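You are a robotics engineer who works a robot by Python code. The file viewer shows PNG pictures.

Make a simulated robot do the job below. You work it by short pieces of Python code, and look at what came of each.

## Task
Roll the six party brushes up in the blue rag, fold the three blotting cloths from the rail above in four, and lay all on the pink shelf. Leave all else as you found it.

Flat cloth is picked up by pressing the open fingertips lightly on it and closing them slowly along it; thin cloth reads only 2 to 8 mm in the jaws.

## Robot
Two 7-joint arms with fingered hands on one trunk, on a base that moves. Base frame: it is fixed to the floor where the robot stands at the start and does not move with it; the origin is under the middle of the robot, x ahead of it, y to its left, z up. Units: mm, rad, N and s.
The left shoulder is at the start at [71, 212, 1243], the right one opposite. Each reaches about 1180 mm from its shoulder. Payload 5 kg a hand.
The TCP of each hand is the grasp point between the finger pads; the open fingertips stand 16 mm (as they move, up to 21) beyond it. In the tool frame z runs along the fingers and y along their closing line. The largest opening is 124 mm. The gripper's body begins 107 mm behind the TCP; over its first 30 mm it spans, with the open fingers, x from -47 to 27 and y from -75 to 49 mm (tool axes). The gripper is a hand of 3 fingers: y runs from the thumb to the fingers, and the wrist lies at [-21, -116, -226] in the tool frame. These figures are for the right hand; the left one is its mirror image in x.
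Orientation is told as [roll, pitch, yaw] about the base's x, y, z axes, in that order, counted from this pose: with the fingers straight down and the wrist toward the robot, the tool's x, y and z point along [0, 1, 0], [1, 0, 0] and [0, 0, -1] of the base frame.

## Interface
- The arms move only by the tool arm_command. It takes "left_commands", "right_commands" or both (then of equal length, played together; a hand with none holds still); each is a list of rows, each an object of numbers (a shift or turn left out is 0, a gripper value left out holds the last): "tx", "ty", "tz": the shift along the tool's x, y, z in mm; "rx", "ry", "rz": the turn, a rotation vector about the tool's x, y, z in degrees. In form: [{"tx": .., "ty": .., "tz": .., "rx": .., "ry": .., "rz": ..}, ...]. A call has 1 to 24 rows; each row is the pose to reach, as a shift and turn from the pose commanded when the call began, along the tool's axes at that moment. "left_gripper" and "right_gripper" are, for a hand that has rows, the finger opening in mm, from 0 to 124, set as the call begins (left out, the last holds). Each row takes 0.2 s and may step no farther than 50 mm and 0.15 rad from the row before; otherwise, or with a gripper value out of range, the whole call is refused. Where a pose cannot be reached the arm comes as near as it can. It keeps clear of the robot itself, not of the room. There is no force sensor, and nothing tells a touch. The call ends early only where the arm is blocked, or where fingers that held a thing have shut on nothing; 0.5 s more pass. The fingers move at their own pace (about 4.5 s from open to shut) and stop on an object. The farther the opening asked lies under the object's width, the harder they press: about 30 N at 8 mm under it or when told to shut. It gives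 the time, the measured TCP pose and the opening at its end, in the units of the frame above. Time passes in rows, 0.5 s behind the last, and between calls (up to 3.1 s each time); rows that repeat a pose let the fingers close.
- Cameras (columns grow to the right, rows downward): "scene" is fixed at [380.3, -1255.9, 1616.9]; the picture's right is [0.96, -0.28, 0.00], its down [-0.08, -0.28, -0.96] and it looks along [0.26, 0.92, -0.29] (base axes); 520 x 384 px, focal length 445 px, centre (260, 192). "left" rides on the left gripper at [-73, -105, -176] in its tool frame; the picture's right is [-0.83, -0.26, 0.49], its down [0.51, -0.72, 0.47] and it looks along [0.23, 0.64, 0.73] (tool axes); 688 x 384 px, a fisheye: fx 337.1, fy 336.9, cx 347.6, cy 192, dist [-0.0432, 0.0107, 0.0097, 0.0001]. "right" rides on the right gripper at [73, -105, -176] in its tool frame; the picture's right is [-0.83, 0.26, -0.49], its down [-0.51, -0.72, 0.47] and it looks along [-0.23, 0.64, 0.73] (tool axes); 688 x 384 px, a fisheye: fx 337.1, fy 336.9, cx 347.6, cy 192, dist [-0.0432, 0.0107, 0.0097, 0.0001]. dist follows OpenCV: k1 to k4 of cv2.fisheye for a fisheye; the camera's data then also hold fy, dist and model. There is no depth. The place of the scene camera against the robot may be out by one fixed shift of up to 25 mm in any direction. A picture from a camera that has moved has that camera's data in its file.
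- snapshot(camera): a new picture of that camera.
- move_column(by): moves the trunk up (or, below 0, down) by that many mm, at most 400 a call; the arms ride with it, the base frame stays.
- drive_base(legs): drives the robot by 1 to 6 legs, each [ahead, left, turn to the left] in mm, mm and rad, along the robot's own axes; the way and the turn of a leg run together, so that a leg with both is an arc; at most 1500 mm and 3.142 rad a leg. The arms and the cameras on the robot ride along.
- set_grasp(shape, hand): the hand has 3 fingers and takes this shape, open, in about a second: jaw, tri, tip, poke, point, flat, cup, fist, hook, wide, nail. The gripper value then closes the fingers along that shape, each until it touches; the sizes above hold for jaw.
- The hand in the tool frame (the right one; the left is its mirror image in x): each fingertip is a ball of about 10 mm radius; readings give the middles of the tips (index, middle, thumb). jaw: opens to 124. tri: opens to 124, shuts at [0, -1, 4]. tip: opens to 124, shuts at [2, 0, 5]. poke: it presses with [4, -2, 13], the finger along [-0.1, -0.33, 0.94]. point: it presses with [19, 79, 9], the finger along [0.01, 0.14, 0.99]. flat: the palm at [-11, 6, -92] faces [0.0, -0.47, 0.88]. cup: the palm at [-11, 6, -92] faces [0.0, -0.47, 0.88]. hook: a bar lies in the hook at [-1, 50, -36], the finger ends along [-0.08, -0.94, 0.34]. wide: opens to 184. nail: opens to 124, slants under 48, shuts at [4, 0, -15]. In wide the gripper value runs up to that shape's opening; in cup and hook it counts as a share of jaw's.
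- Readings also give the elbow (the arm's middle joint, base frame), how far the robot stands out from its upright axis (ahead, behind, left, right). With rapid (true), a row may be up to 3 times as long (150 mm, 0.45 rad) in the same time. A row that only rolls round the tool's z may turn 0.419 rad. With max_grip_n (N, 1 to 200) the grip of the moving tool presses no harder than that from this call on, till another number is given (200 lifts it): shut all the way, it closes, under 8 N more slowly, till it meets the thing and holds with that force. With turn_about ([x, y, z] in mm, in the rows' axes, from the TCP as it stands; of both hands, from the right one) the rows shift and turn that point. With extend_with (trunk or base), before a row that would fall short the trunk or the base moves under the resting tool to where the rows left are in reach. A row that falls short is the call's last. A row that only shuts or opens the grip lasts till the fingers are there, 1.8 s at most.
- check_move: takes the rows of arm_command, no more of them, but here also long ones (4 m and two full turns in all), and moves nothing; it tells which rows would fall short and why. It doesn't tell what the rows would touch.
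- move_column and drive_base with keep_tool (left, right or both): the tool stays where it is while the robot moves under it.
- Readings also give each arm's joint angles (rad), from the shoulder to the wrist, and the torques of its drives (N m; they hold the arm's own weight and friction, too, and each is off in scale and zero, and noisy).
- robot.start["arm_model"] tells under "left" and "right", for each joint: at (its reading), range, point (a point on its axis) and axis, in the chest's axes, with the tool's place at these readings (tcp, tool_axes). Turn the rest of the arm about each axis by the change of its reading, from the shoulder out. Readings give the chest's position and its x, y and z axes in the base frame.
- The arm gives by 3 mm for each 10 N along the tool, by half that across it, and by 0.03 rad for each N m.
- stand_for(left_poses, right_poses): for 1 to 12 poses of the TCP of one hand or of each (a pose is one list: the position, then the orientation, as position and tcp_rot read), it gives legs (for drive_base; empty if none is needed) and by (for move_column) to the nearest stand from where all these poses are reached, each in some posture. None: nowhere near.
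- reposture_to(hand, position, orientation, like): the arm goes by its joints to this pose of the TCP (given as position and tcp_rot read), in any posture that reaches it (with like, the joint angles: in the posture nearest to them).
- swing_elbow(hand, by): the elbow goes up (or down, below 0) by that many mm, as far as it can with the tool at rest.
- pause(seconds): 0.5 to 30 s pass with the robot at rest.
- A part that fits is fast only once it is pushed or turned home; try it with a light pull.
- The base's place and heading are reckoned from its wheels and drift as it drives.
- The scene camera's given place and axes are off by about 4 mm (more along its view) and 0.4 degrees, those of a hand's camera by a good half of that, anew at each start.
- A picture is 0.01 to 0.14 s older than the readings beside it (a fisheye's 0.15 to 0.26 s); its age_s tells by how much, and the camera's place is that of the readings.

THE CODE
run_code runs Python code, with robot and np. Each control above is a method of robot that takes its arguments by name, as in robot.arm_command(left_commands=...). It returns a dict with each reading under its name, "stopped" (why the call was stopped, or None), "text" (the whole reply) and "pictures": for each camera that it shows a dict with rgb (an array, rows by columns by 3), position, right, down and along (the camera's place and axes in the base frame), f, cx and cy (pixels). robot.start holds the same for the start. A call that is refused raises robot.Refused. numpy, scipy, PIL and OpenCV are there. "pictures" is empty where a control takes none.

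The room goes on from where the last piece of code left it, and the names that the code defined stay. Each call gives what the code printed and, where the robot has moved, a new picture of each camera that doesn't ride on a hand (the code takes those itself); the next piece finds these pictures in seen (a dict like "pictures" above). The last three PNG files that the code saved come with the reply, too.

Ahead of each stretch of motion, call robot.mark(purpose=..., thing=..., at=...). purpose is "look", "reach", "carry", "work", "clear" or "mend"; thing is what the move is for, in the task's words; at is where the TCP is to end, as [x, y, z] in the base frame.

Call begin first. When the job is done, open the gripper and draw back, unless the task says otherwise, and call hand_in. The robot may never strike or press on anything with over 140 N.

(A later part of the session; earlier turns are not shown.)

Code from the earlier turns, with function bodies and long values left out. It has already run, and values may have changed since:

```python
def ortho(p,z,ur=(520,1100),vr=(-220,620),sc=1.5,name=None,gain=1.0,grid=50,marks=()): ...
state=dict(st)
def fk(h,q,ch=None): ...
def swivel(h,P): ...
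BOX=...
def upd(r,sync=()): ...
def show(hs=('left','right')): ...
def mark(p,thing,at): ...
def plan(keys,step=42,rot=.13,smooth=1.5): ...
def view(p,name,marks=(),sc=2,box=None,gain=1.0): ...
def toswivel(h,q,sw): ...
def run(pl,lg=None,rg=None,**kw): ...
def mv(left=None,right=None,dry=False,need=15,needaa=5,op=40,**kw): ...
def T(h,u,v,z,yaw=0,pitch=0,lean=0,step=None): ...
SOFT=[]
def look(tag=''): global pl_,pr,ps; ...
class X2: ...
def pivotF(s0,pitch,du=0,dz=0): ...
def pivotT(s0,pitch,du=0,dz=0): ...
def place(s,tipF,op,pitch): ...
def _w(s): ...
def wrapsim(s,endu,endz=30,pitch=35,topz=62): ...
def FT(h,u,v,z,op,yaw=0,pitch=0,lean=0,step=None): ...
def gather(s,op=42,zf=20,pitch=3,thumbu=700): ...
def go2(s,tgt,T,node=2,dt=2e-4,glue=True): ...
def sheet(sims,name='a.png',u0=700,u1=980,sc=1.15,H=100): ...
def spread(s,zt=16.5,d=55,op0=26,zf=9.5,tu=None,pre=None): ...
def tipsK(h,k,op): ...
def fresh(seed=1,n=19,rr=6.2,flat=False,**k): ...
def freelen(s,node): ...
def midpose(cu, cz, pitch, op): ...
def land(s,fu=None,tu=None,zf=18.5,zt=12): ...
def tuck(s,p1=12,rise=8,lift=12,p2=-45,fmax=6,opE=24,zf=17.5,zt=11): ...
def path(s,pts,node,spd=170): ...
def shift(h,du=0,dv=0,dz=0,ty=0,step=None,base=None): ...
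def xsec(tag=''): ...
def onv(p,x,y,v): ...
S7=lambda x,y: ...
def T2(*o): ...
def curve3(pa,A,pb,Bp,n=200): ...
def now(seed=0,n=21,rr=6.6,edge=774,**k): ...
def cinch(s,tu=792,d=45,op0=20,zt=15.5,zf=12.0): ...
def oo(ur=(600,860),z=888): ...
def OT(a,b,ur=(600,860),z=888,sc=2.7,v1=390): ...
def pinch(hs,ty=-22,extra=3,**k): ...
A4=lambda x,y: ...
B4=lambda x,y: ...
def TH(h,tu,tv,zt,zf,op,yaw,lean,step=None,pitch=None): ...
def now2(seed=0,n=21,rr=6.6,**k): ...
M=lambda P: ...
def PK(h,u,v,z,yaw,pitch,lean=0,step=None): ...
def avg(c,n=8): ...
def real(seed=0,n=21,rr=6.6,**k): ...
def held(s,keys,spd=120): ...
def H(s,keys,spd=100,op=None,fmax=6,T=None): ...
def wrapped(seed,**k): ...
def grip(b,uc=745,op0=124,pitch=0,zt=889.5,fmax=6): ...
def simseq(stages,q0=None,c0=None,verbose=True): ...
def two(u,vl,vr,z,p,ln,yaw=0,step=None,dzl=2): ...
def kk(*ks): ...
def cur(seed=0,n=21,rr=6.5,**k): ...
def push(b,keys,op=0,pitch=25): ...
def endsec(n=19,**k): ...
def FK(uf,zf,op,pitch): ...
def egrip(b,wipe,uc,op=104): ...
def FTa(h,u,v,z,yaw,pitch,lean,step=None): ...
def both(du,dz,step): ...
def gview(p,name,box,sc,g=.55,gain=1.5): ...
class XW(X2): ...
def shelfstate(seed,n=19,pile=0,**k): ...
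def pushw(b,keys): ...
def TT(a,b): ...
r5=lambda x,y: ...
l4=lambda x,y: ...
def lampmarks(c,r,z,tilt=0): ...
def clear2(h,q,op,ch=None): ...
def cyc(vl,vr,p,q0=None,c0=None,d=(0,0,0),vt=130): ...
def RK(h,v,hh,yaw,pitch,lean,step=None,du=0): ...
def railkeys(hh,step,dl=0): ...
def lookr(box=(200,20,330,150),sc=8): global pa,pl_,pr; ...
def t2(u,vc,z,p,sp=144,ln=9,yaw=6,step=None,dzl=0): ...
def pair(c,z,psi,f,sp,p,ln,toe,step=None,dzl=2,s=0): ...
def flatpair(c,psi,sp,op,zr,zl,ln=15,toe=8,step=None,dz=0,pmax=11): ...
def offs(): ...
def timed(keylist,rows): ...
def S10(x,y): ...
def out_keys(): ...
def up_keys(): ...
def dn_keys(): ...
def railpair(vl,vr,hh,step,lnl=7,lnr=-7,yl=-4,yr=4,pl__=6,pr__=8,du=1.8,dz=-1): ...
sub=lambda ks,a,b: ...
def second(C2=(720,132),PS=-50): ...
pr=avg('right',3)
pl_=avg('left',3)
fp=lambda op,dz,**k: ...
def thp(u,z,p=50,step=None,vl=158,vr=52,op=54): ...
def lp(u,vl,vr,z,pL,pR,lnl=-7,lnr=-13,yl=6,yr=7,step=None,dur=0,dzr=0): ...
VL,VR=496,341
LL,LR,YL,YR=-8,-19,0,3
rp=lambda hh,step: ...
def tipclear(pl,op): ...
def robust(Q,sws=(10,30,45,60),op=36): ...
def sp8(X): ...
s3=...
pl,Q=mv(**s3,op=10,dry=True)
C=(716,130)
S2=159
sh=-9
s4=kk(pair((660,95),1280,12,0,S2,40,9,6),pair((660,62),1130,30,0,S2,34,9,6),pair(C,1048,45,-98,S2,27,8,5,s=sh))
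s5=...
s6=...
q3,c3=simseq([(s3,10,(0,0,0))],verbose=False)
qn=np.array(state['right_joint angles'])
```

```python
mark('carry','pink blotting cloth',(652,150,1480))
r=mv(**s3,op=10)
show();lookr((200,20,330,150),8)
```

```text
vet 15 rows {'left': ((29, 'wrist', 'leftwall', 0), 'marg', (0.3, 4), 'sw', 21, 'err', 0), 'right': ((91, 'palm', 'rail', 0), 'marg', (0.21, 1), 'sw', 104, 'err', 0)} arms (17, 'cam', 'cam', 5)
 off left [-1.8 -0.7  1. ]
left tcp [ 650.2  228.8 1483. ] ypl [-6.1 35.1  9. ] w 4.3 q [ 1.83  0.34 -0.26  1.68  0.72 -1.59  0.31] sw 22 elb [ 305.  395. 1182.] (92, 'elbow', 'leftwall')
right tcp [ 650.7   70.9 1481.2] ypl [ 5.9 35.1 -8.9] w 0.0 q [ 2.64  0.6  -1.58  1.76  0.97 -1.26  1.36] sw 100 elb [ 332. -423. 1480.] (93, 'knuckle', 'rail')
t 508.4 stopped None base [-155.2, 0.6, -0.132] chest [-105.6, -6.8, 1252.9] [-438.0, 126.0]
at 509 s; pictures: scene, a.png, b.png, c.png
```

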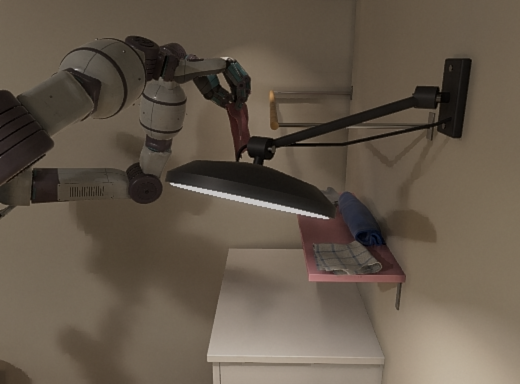

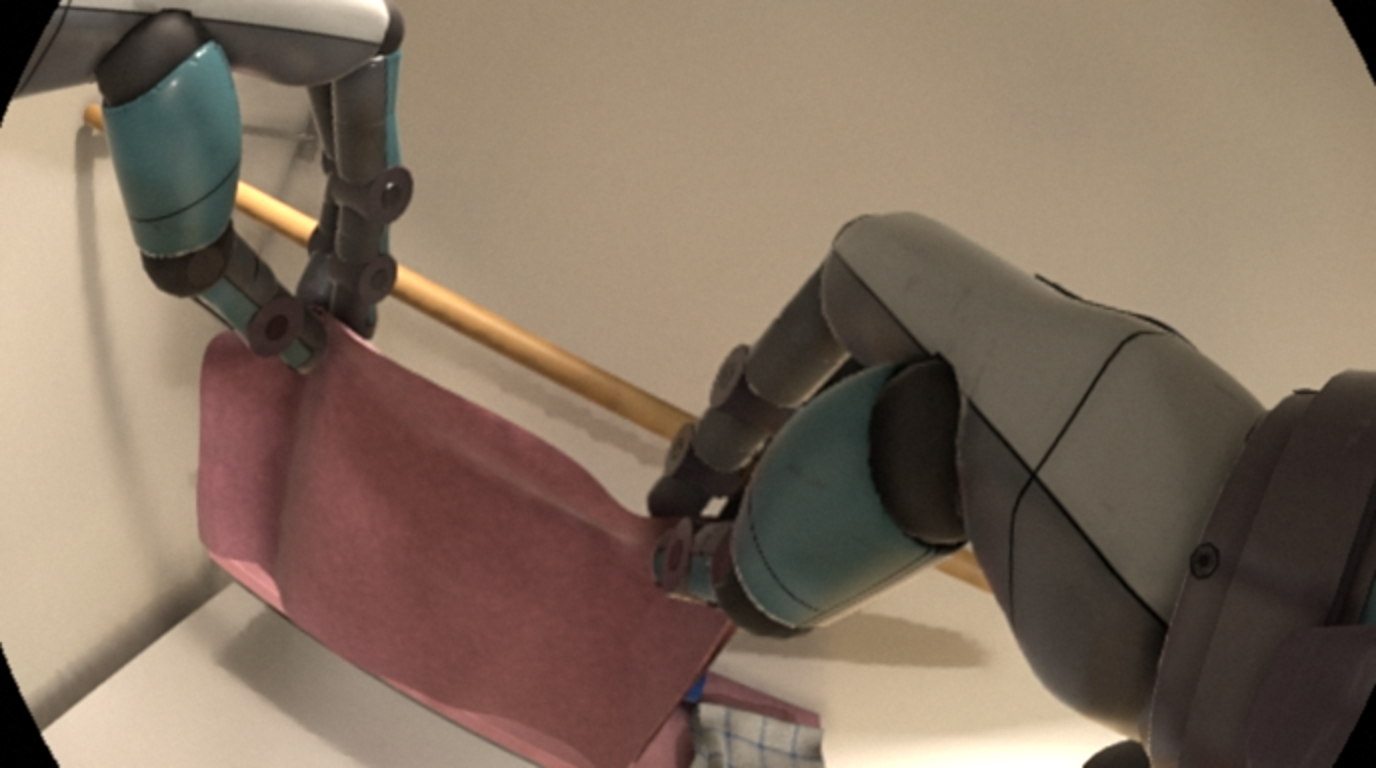

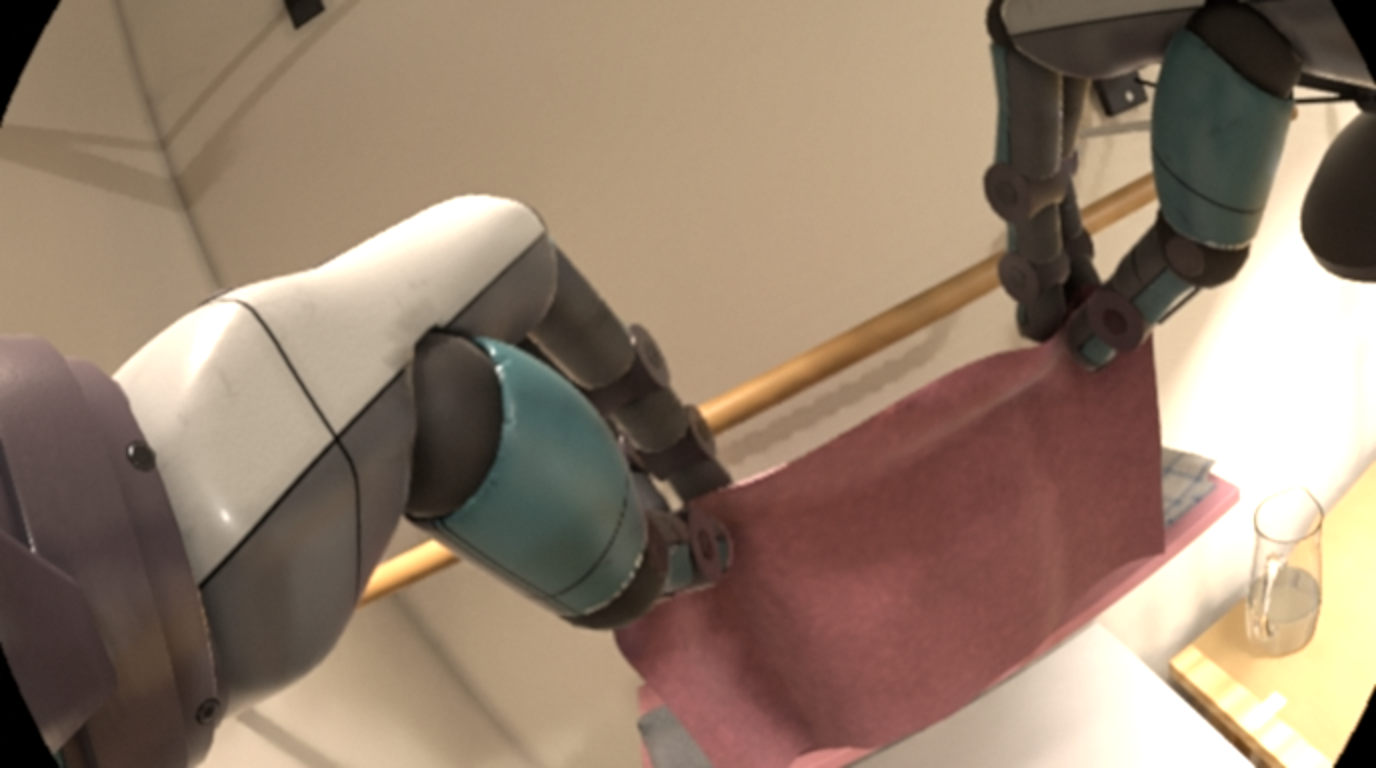

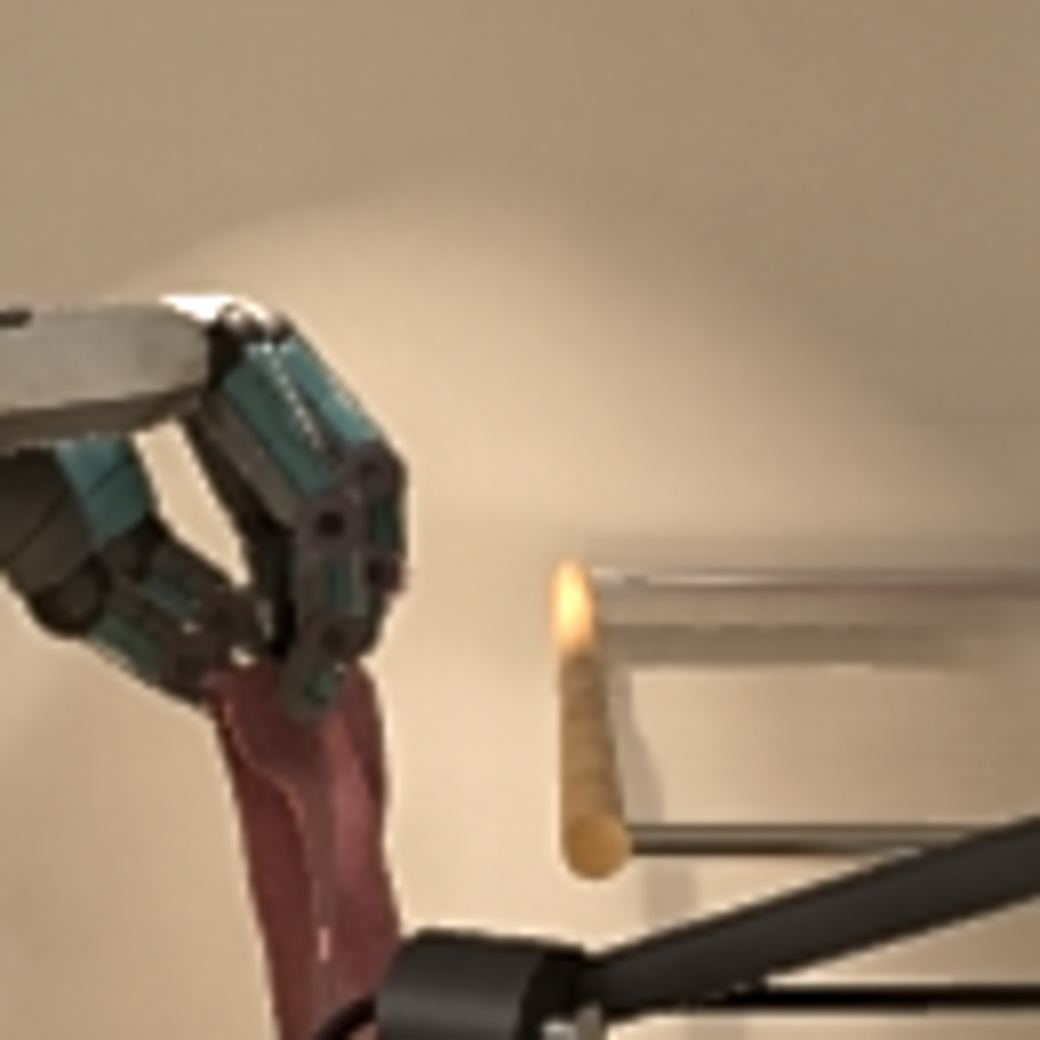

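```python
r=upd(robot.swing_elbow(hand='right',by=-80))
show()
S2=160
s4=kk(pair((660,95),1280,12,0,S2,40,9,6),pair((660,62),1130,30,0,S2,34,9,6),pair(C,1048,45,-98,S2,27,8,5,s=sh))
s5=kk(*[pair(C,z,45,f,S2,p,8,5,st_,s=sh) for z,f,p,st_ in((1015,-82,23,22),(988,-58,20,20),(950,-15,16,20),(913,34,14,18),(899,55,14,12))])
simseq([(s4,10,(0,0,0)),(s5,10,(0,0,0)),(s6,54,(0,0,0))]);
pl,Q=mv(**s4,op=10,dry=True)
```

```text
left tcp [ 650.1  228.3 1483.2] ypl [-6.1 35.   9. ] w 4.3 q [ 1.83  0.34 -0.26  1.68  0.73 -1.59  0.31] sw 22 elb [ 305.  395. 1183.] (92, 'elbow', 'leftwall')
right tcp [ 650.7   70.8 1480.9] ypl [ 6. 35. -9.] w 0.0 q [ 2.42  0.57 -1.29  1.76  0.85 -1.41  1.23] sw 85 elb [ 373. -406. 1410.] (94, 'knuckle', 'rail')
t 510.7 stopped None base [-155.2, 0.5, -0.132] chest [-105.8, -7.0, 1252.2] [-438.0, 126.0]
   left 17 (92, 'elbow', 'leftwall', 0) marg (0.15, 6) sw 30 err 0 [ 1.17  0.14 -0.69  2.03 -0.44 -1.86  0.95]
   right 17 (55, 'fore', 'lamp', 15) marg (0.51, 4) sw 98 err 0 [ 2.1   0.88 -1.77  1.68  1.71 -0.3   0.02]
   arms (40, 'cam', 'cam')
   left 13 (101, 'body', 'table', 12) marg (0.16, 6) sw 27 err 0 [ 1.12  0.2  -0.51  1.64 -0.19 -1.52  0.98]
   right 13 (35, 'wrist', 'shelf', 11) marg (0.78, 3) sw 95 err 0 [ 1.9   0.43 -1.68  1.04  1.92 -0.51 -0.31]
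   arms (34, 'cam', 'cam')
   left 20 (33, 'wrist', 'shelf', 19) marg (0.46, 6) sw 30 err 0 [ 1.61  0.18 -0.49  0.76  1.27 -1.54 -0.8 ]
   right 20 (21, 'wrist', 'shelf', 1) marg (0.46, 6) sw 99 err 0 [ 2.04  0.37 -1.78  1.63  0.8  -1.54  2.25]
   arms (27, 'fore', 'cam')
 vet 13 rows {'left': ((92, 'elbow', 'leftwall', 0), 'marg', (0.15, 6), 'sw', 30, 'err', 0), 'right': ((55, 'fore', 'lamp', 11), 'marg', (0.51, 4), 'sw', 98, 'err', 0)} arms (40, 'cam', 'cam', 12)
 check: every row is in reach
left fingertips at the last pose, as now bent (base frame): [[613.0, -76.0, 1051.0], [607.0, -51.0, 1050.0], [593.0, -74.0, 1044.0]]
right fingertips at the last pose, as now bent (base frame): [[678.0, -199.0, 1049.0], [690.0, -219.0, 1046.0], [669.0, -216.0, 1041.0]]
at 512 s; pictures: scene
```

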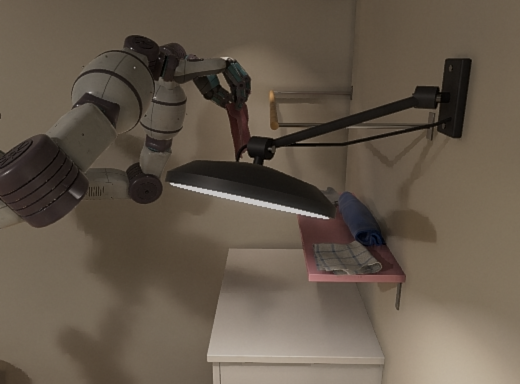

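```python
mark('carry','pink blotting cloth',(653,54,1048))
r=mv(**s4,op=10)
show();lookr((190,220,370,360),7)
```

```text
vet 13 rows {'left': ((92, 'elbow', 'leftwall', 0), 'marg', (0.15, 6), 'sw', 30, 'err', 0), 'right': ((55, 'fore', 'lamp', 11), 'marg', (0.51, 4), 'sw', 98, 'err', 0)} arms (40, 'cam', 'cam', 12)
 off left [-1.6 -1.2  1.1]
left tcp [ 594.9  109.7 1051.1] ypl [40.2 27.2  8.1] w 4.3 q [ 1.16  0.14 -0.69  2.03 -0.45 -1.86  0.95] sw 30 elb [198. 271. 894.] (198, 'thumb', 'table')
right tcp [ 708.6   -2.6 1049.4] ypl [49.9 27.  -7.9] w 0.0 q [ 2.06  0.88 -1.7   1.68  1.66 -0.33  0.04] sw 95 elb [ 338. -531. 1246.] (89, 'knuckle', 'shelf')
t 515.5 stopped None base [-155.2, 0.5, -0.132] chest [-105.9, -6.8, 1252.7] [-438.0, 126.0]
at 516 s; pictures: scene, a.png, b.png, c.png
```

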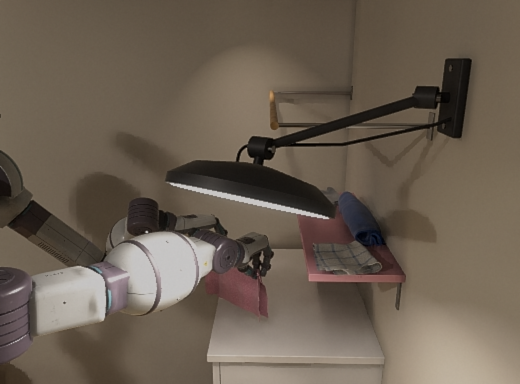

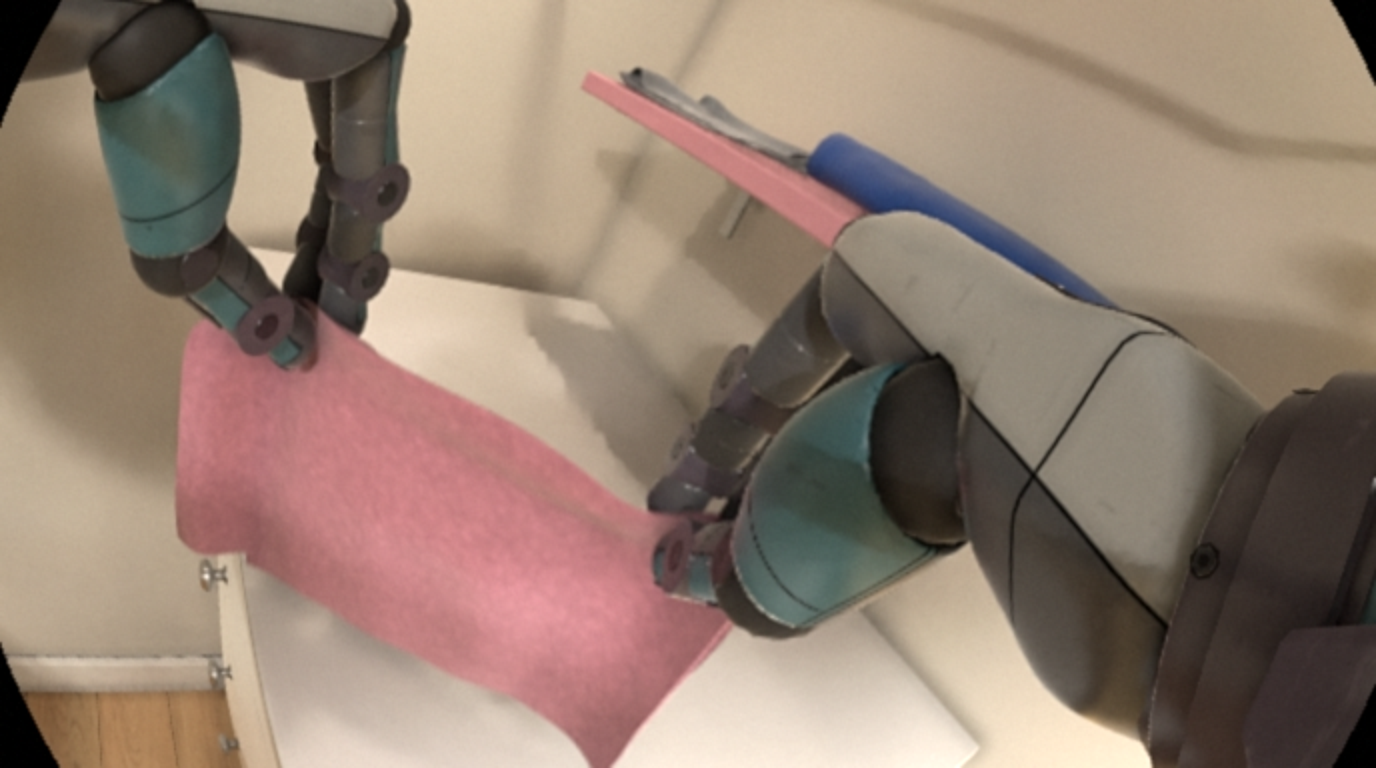

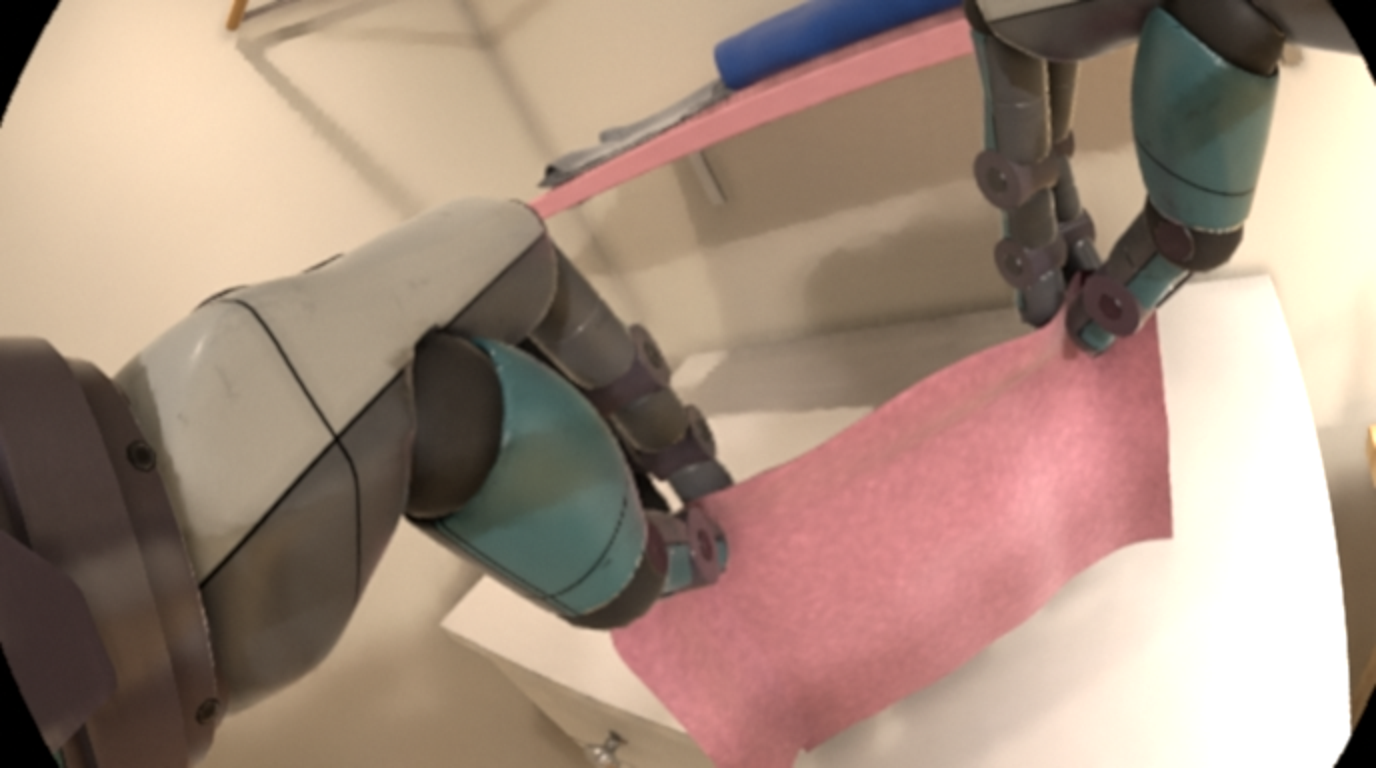

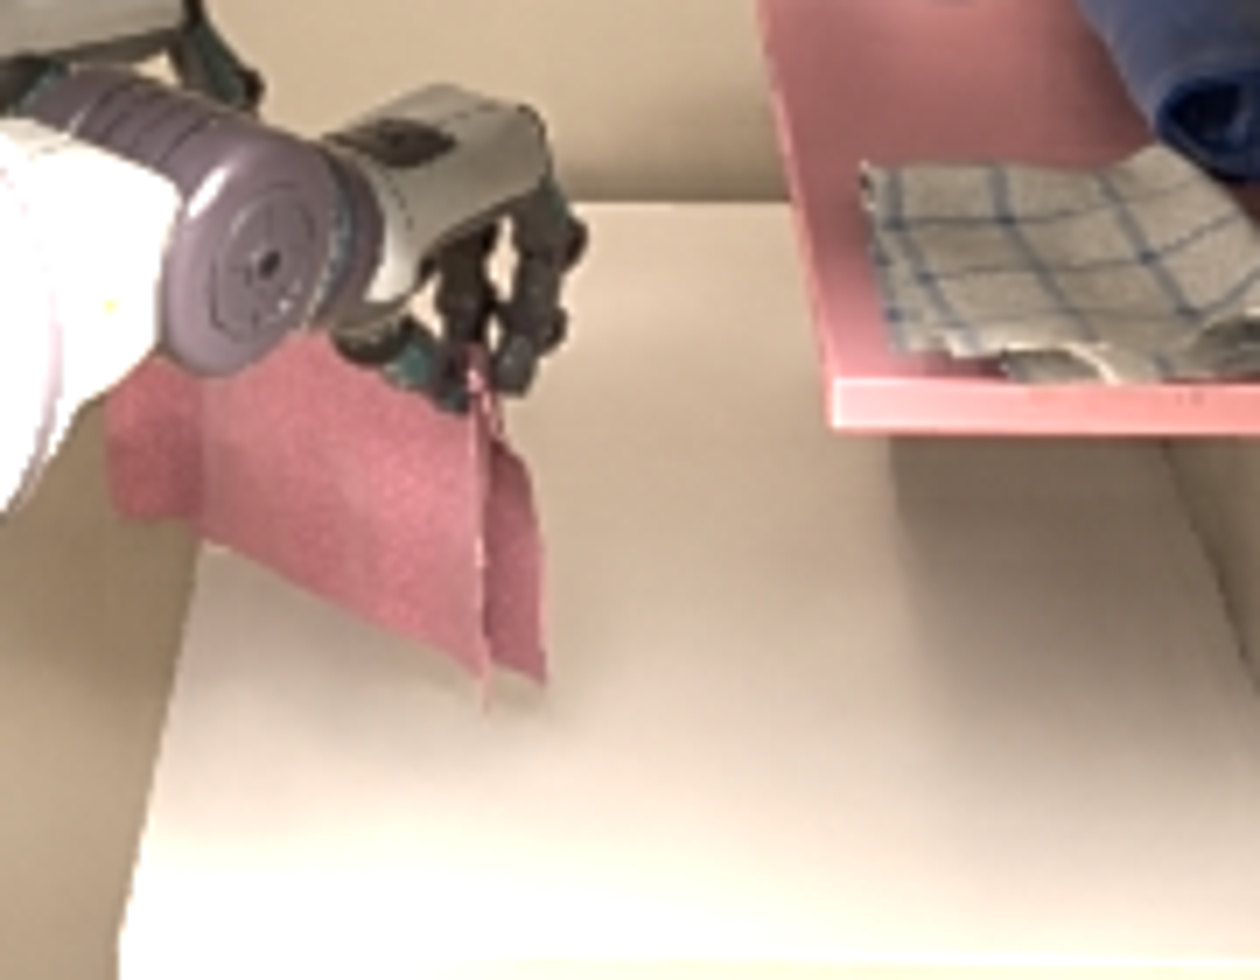

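```python
s5=kk(*[pair(C,z,45,f,S2,p,8,5,st_,s=sh) for z,f,p,st_ in((1020,-90,24,22),(1003,-69,22,18),(984,-46,20,20),(950,-8,16,20),(913,37,14,18),(899,57,14,12))])
mark('work','pink blotting cloth',(762,164,899))
r=mv(**s5,op=10)
show();lookr((190,220,370,360),7)
```

```text
vet 14 rows {'left': ((101, 'body', 'table', 13), 'marg', (0.16, 6), 'sw', 26, 'err', 0), 'right': ((33, 'wrist', 'shelf', 12), 'marg', (0.83, 2), 'sw', 93, 'err', 0)} arms (34, 'cam', 'cam', 10)
left tcp [704.6 219.1 902. ] ypl [40.  14.2  8. ] w 4.3 q [ 1.13  0.22 -0.53  1.65 -0.17 -1.52  1.  ] sw 29 elb [179. 314. 893.] (61, 'thumb', 'table')
right tcp [818.2 107.1 899.7] ypl [50.  14.2 -8. ] w 0.0 q [ 1.88  0.43 -1.63  1.03  1.88 -0.53 -0.3 ] sw 93 elb [ 419. -333. 1169.] (34, 'wrist', 'shelf')
t 519.6 stopped None base [-155.2, 0.5, -0.132] chest [-105.9, -6.9, 1253.2] [-438.0, 126.0]
at 520 s; pictures: scene, a.png, b.png, c.png
```

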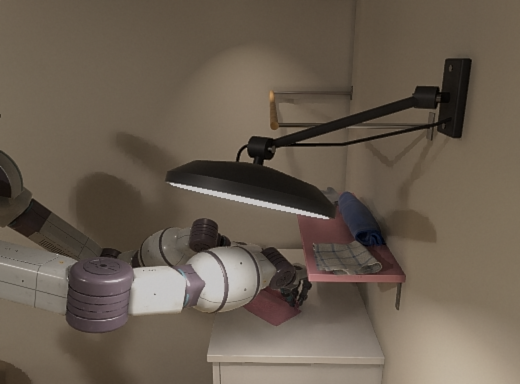

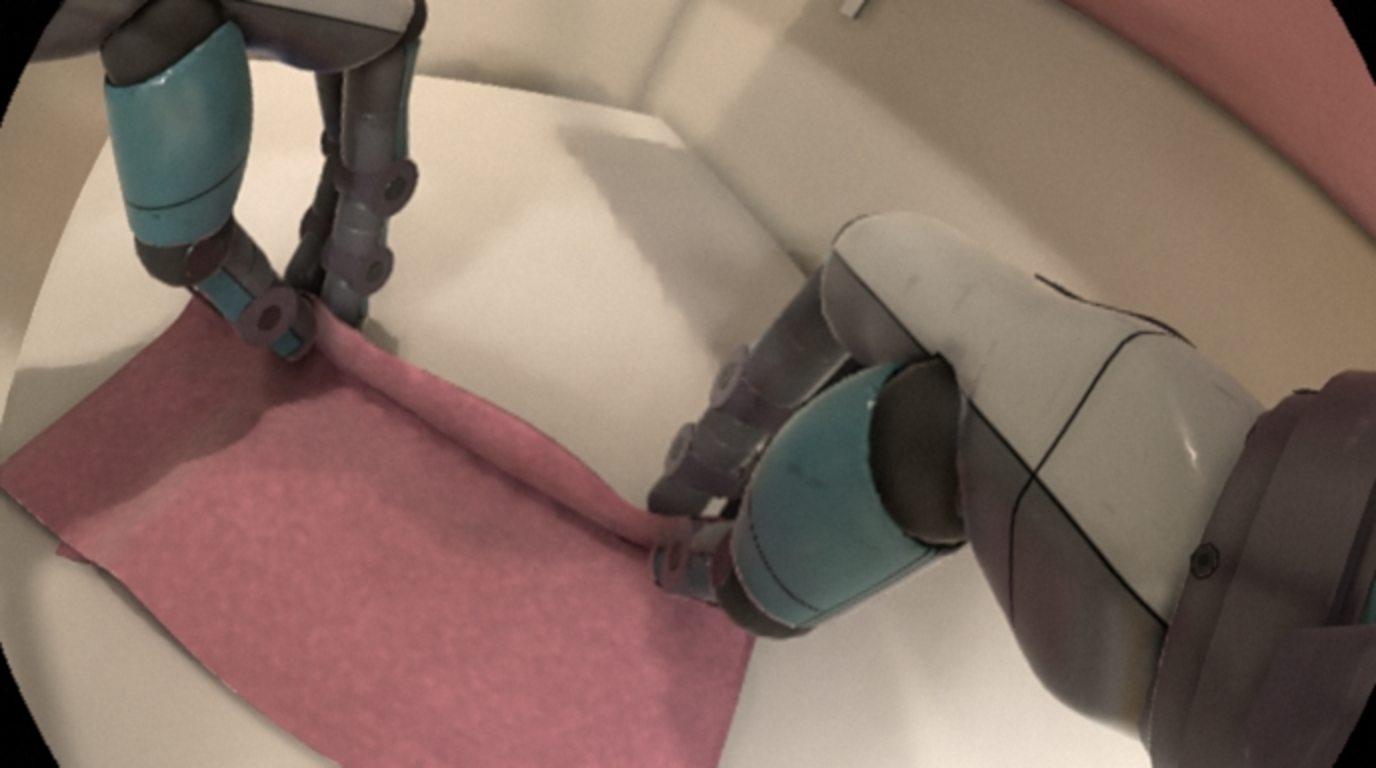

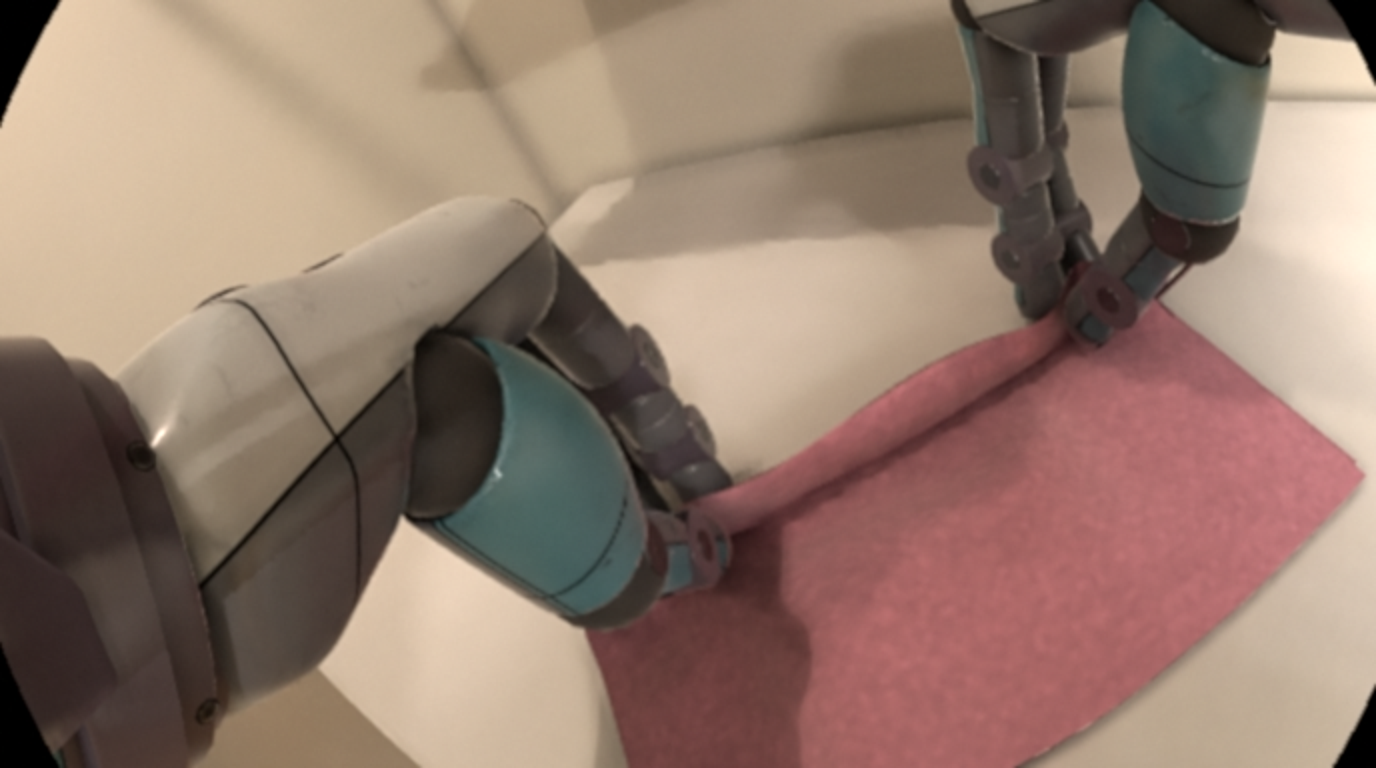

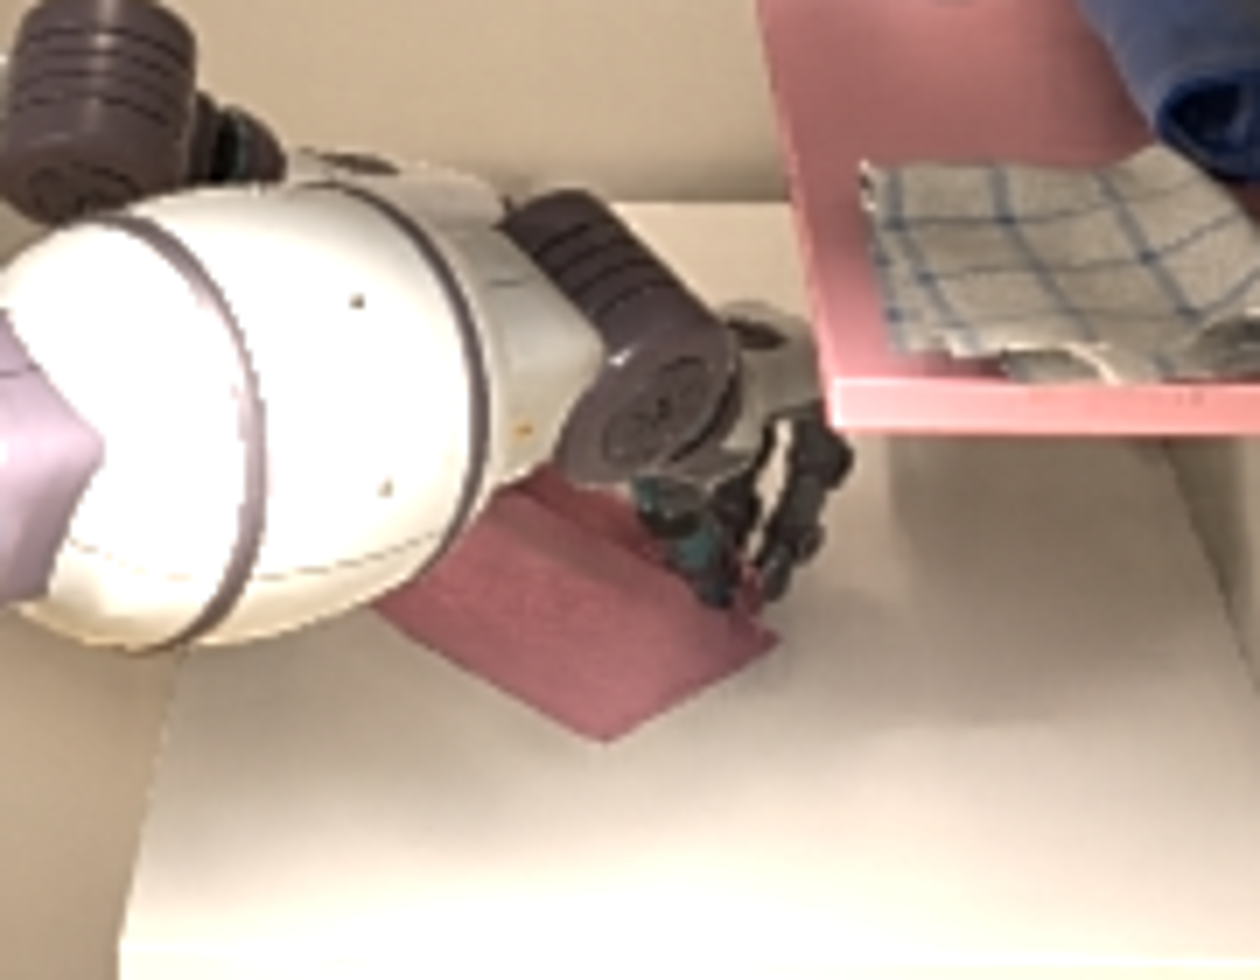

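```python
ortho(pr,879,ur=(540,900),vr=(-60,320),sc=2.2,name='a.png',gain=1.5);ortho(pl_,879,ur=(540,900),vr=(-60,320),sc=2.2,name='b.png',gain=1.5);
view(pr,'c.png',sc=6,box=(0,130,200,384),gain=1.8)
s6=kk(pair(C,906,45,62,S2,14,8,5,2.2,s=sh),pair(C,932,45,63,S2,16,8,5,10,s=sh),pair(C,960,25,10,130,13,12,9),pair(C,955,-10,0,105,9,15,11),pair((718,131),945,-47,0,88,5,16,10))
pl,Q=mv(**s6,op=54,dry=True)
```

```text
vet 22 rows {'left': ((33, 'wrist', 'shelf', 21), 'marg', (0.47, 6), 'sw', 31, 'err', 0), 'right': ((20, 'wrist', 'shelf', 6), 'marg', (0.43, 6), 'sw', 95, 'err', 0)} arms (28, 'fore', 'cam', 21)
 check: every row is in reach
left fingertips at the last pose, as now bent (base frame): [[755.0, -78.0, 946.0], [780.0, -75.0, 941.0], [759.0, -58.0, 945.0]]
right fingertips at the last pose, as now bent (base frame): [[696.0, -106.0, 944.0], [676.0, -118.0, 938.0], [678.0, -97.0, 942.0]]
at 520 s; pictures: scene, a.png, b.png, c.png
```

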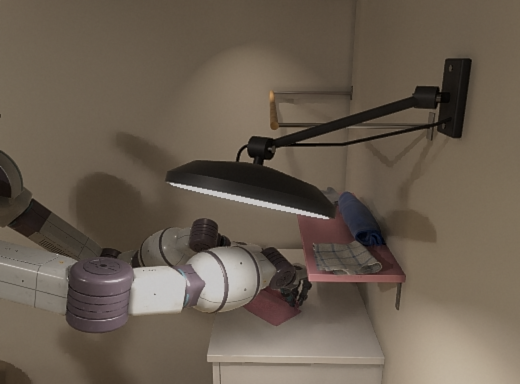

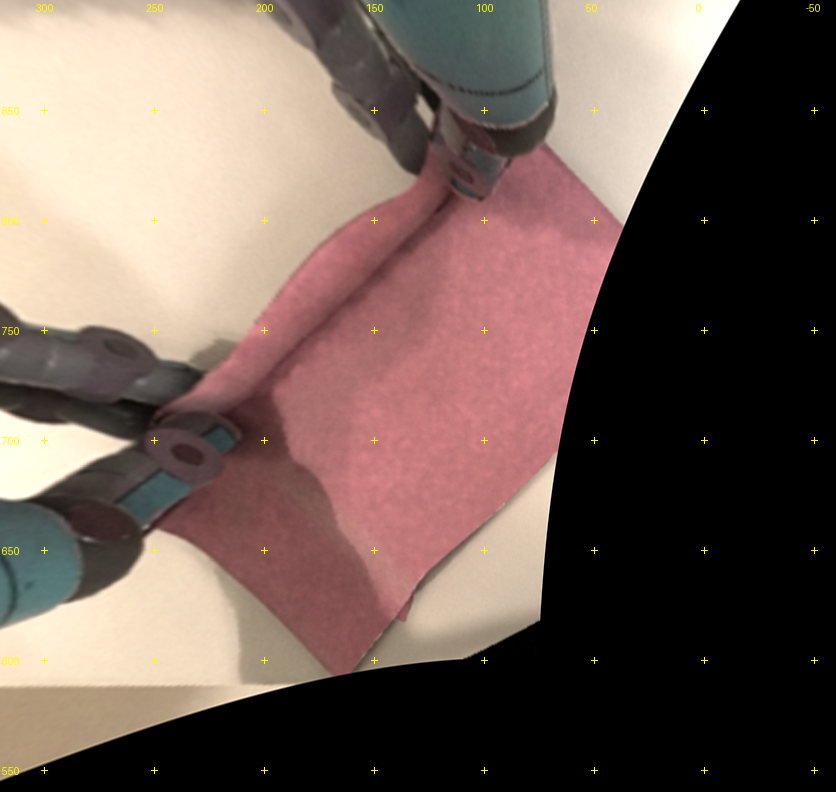

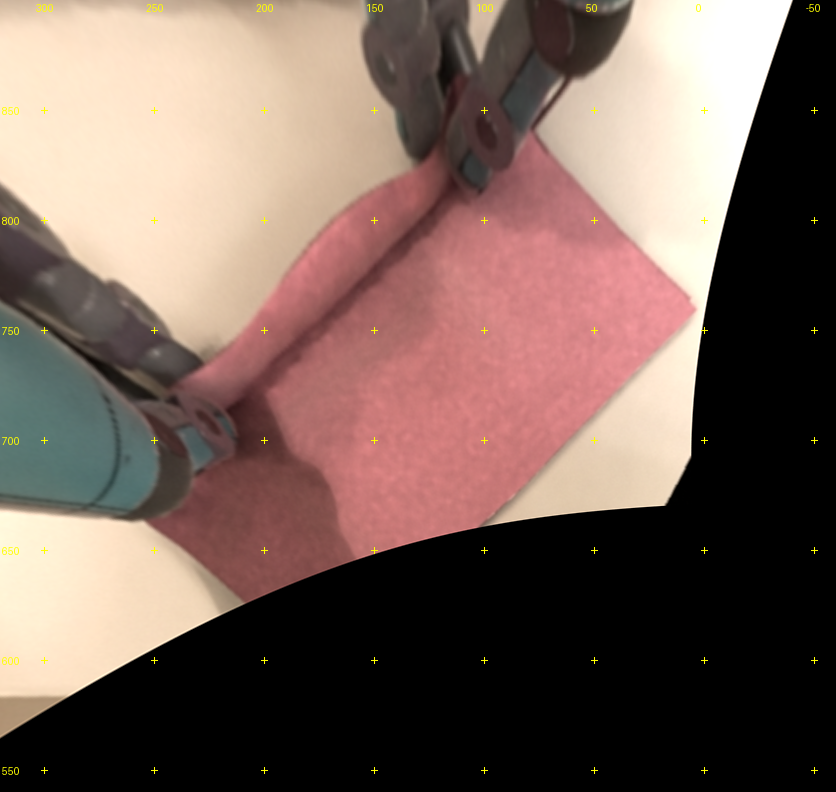

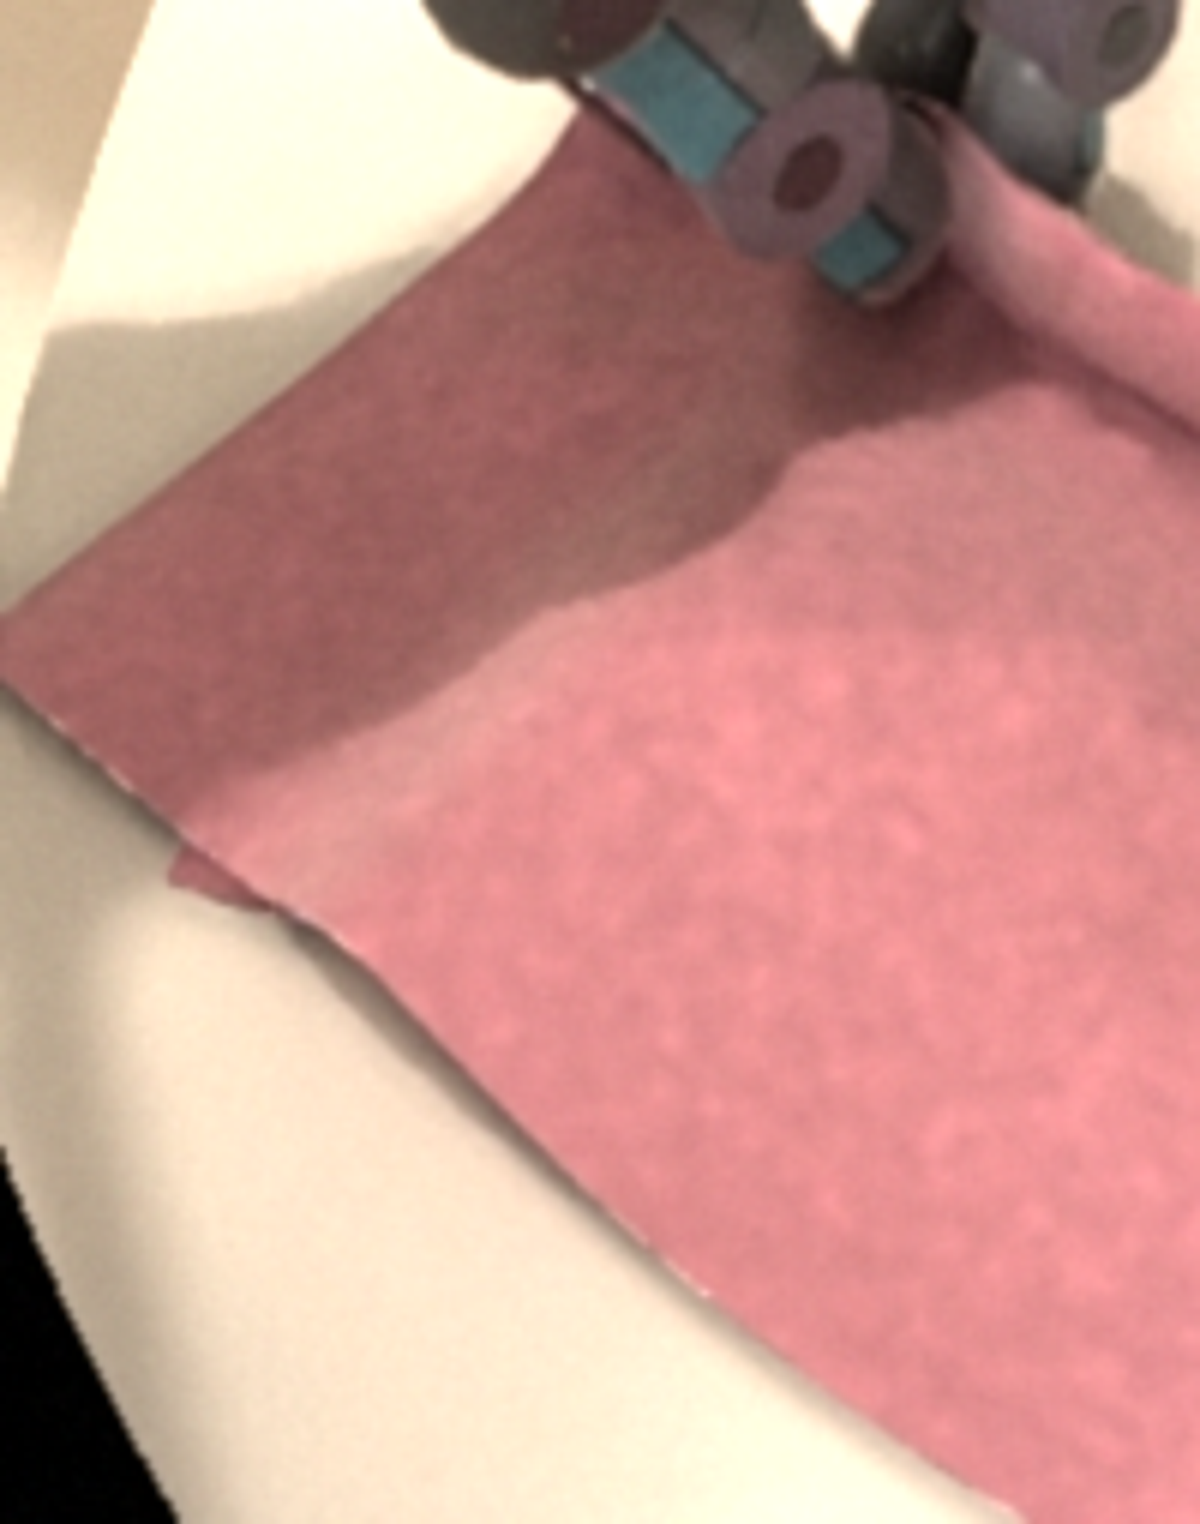

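```python
s6=kk(pair(C,906,45,62,S2,14,8,5,2.2,s=sh),pair(C,932,45,63,S2,16,8,5,10,s=sh),pair(C,960,25,10,130,13,12,9),pair(C,955,-10,0,105,9,15,11),pair((718,131),945,-46,0,88,5,16,10))
mark('reach','pink blotting cloth',(718,131,945))
r=mv(**s6,op=54,lg=55,rg=55)
show();lookr((200,220,380,350),7)
```

```text
vet 22 rows {'left': ((36, 'wrist', 'shelf', 21), 'marg', (0.47, 6), 'sw', 31, 'err', 0), 'right': ((20, 'wrist', 'shelf', 6), 'marg', (0.44, 6), 'sw', 95, 'err', 0)} arms (31, 'cam', 'cam', 20)
 off left [-1.6 -1.1  1.6]
left tcp [748.1 160.4 948.6] ypl [-56.4   5.1  15.7] w 54.6 q [ 1.6   0.2  -0.52  0.8   1.29 -1.53 -0.77] sw 31 elb [ 306.  321. 1070.] (37, 'wrist', 'shelf')
right tcp [685.2 100.3 946. ] ypl [-36.    4.9 -16. ] w 54.2 q [ 2.03  0.38 -1.76  1.63  0.78 -1.55  2.22] sw 97 elb [ 429. -312. 1230.] (107, 'thumb', 'table')
t 525.3 stopped None base [-155.2, 0.5, -0.132] chest [-105.5, -7.1, 1252.1] [-438.0, 126.0]
at 525 s; pictures: scene, a.png, b.png, c.png
```

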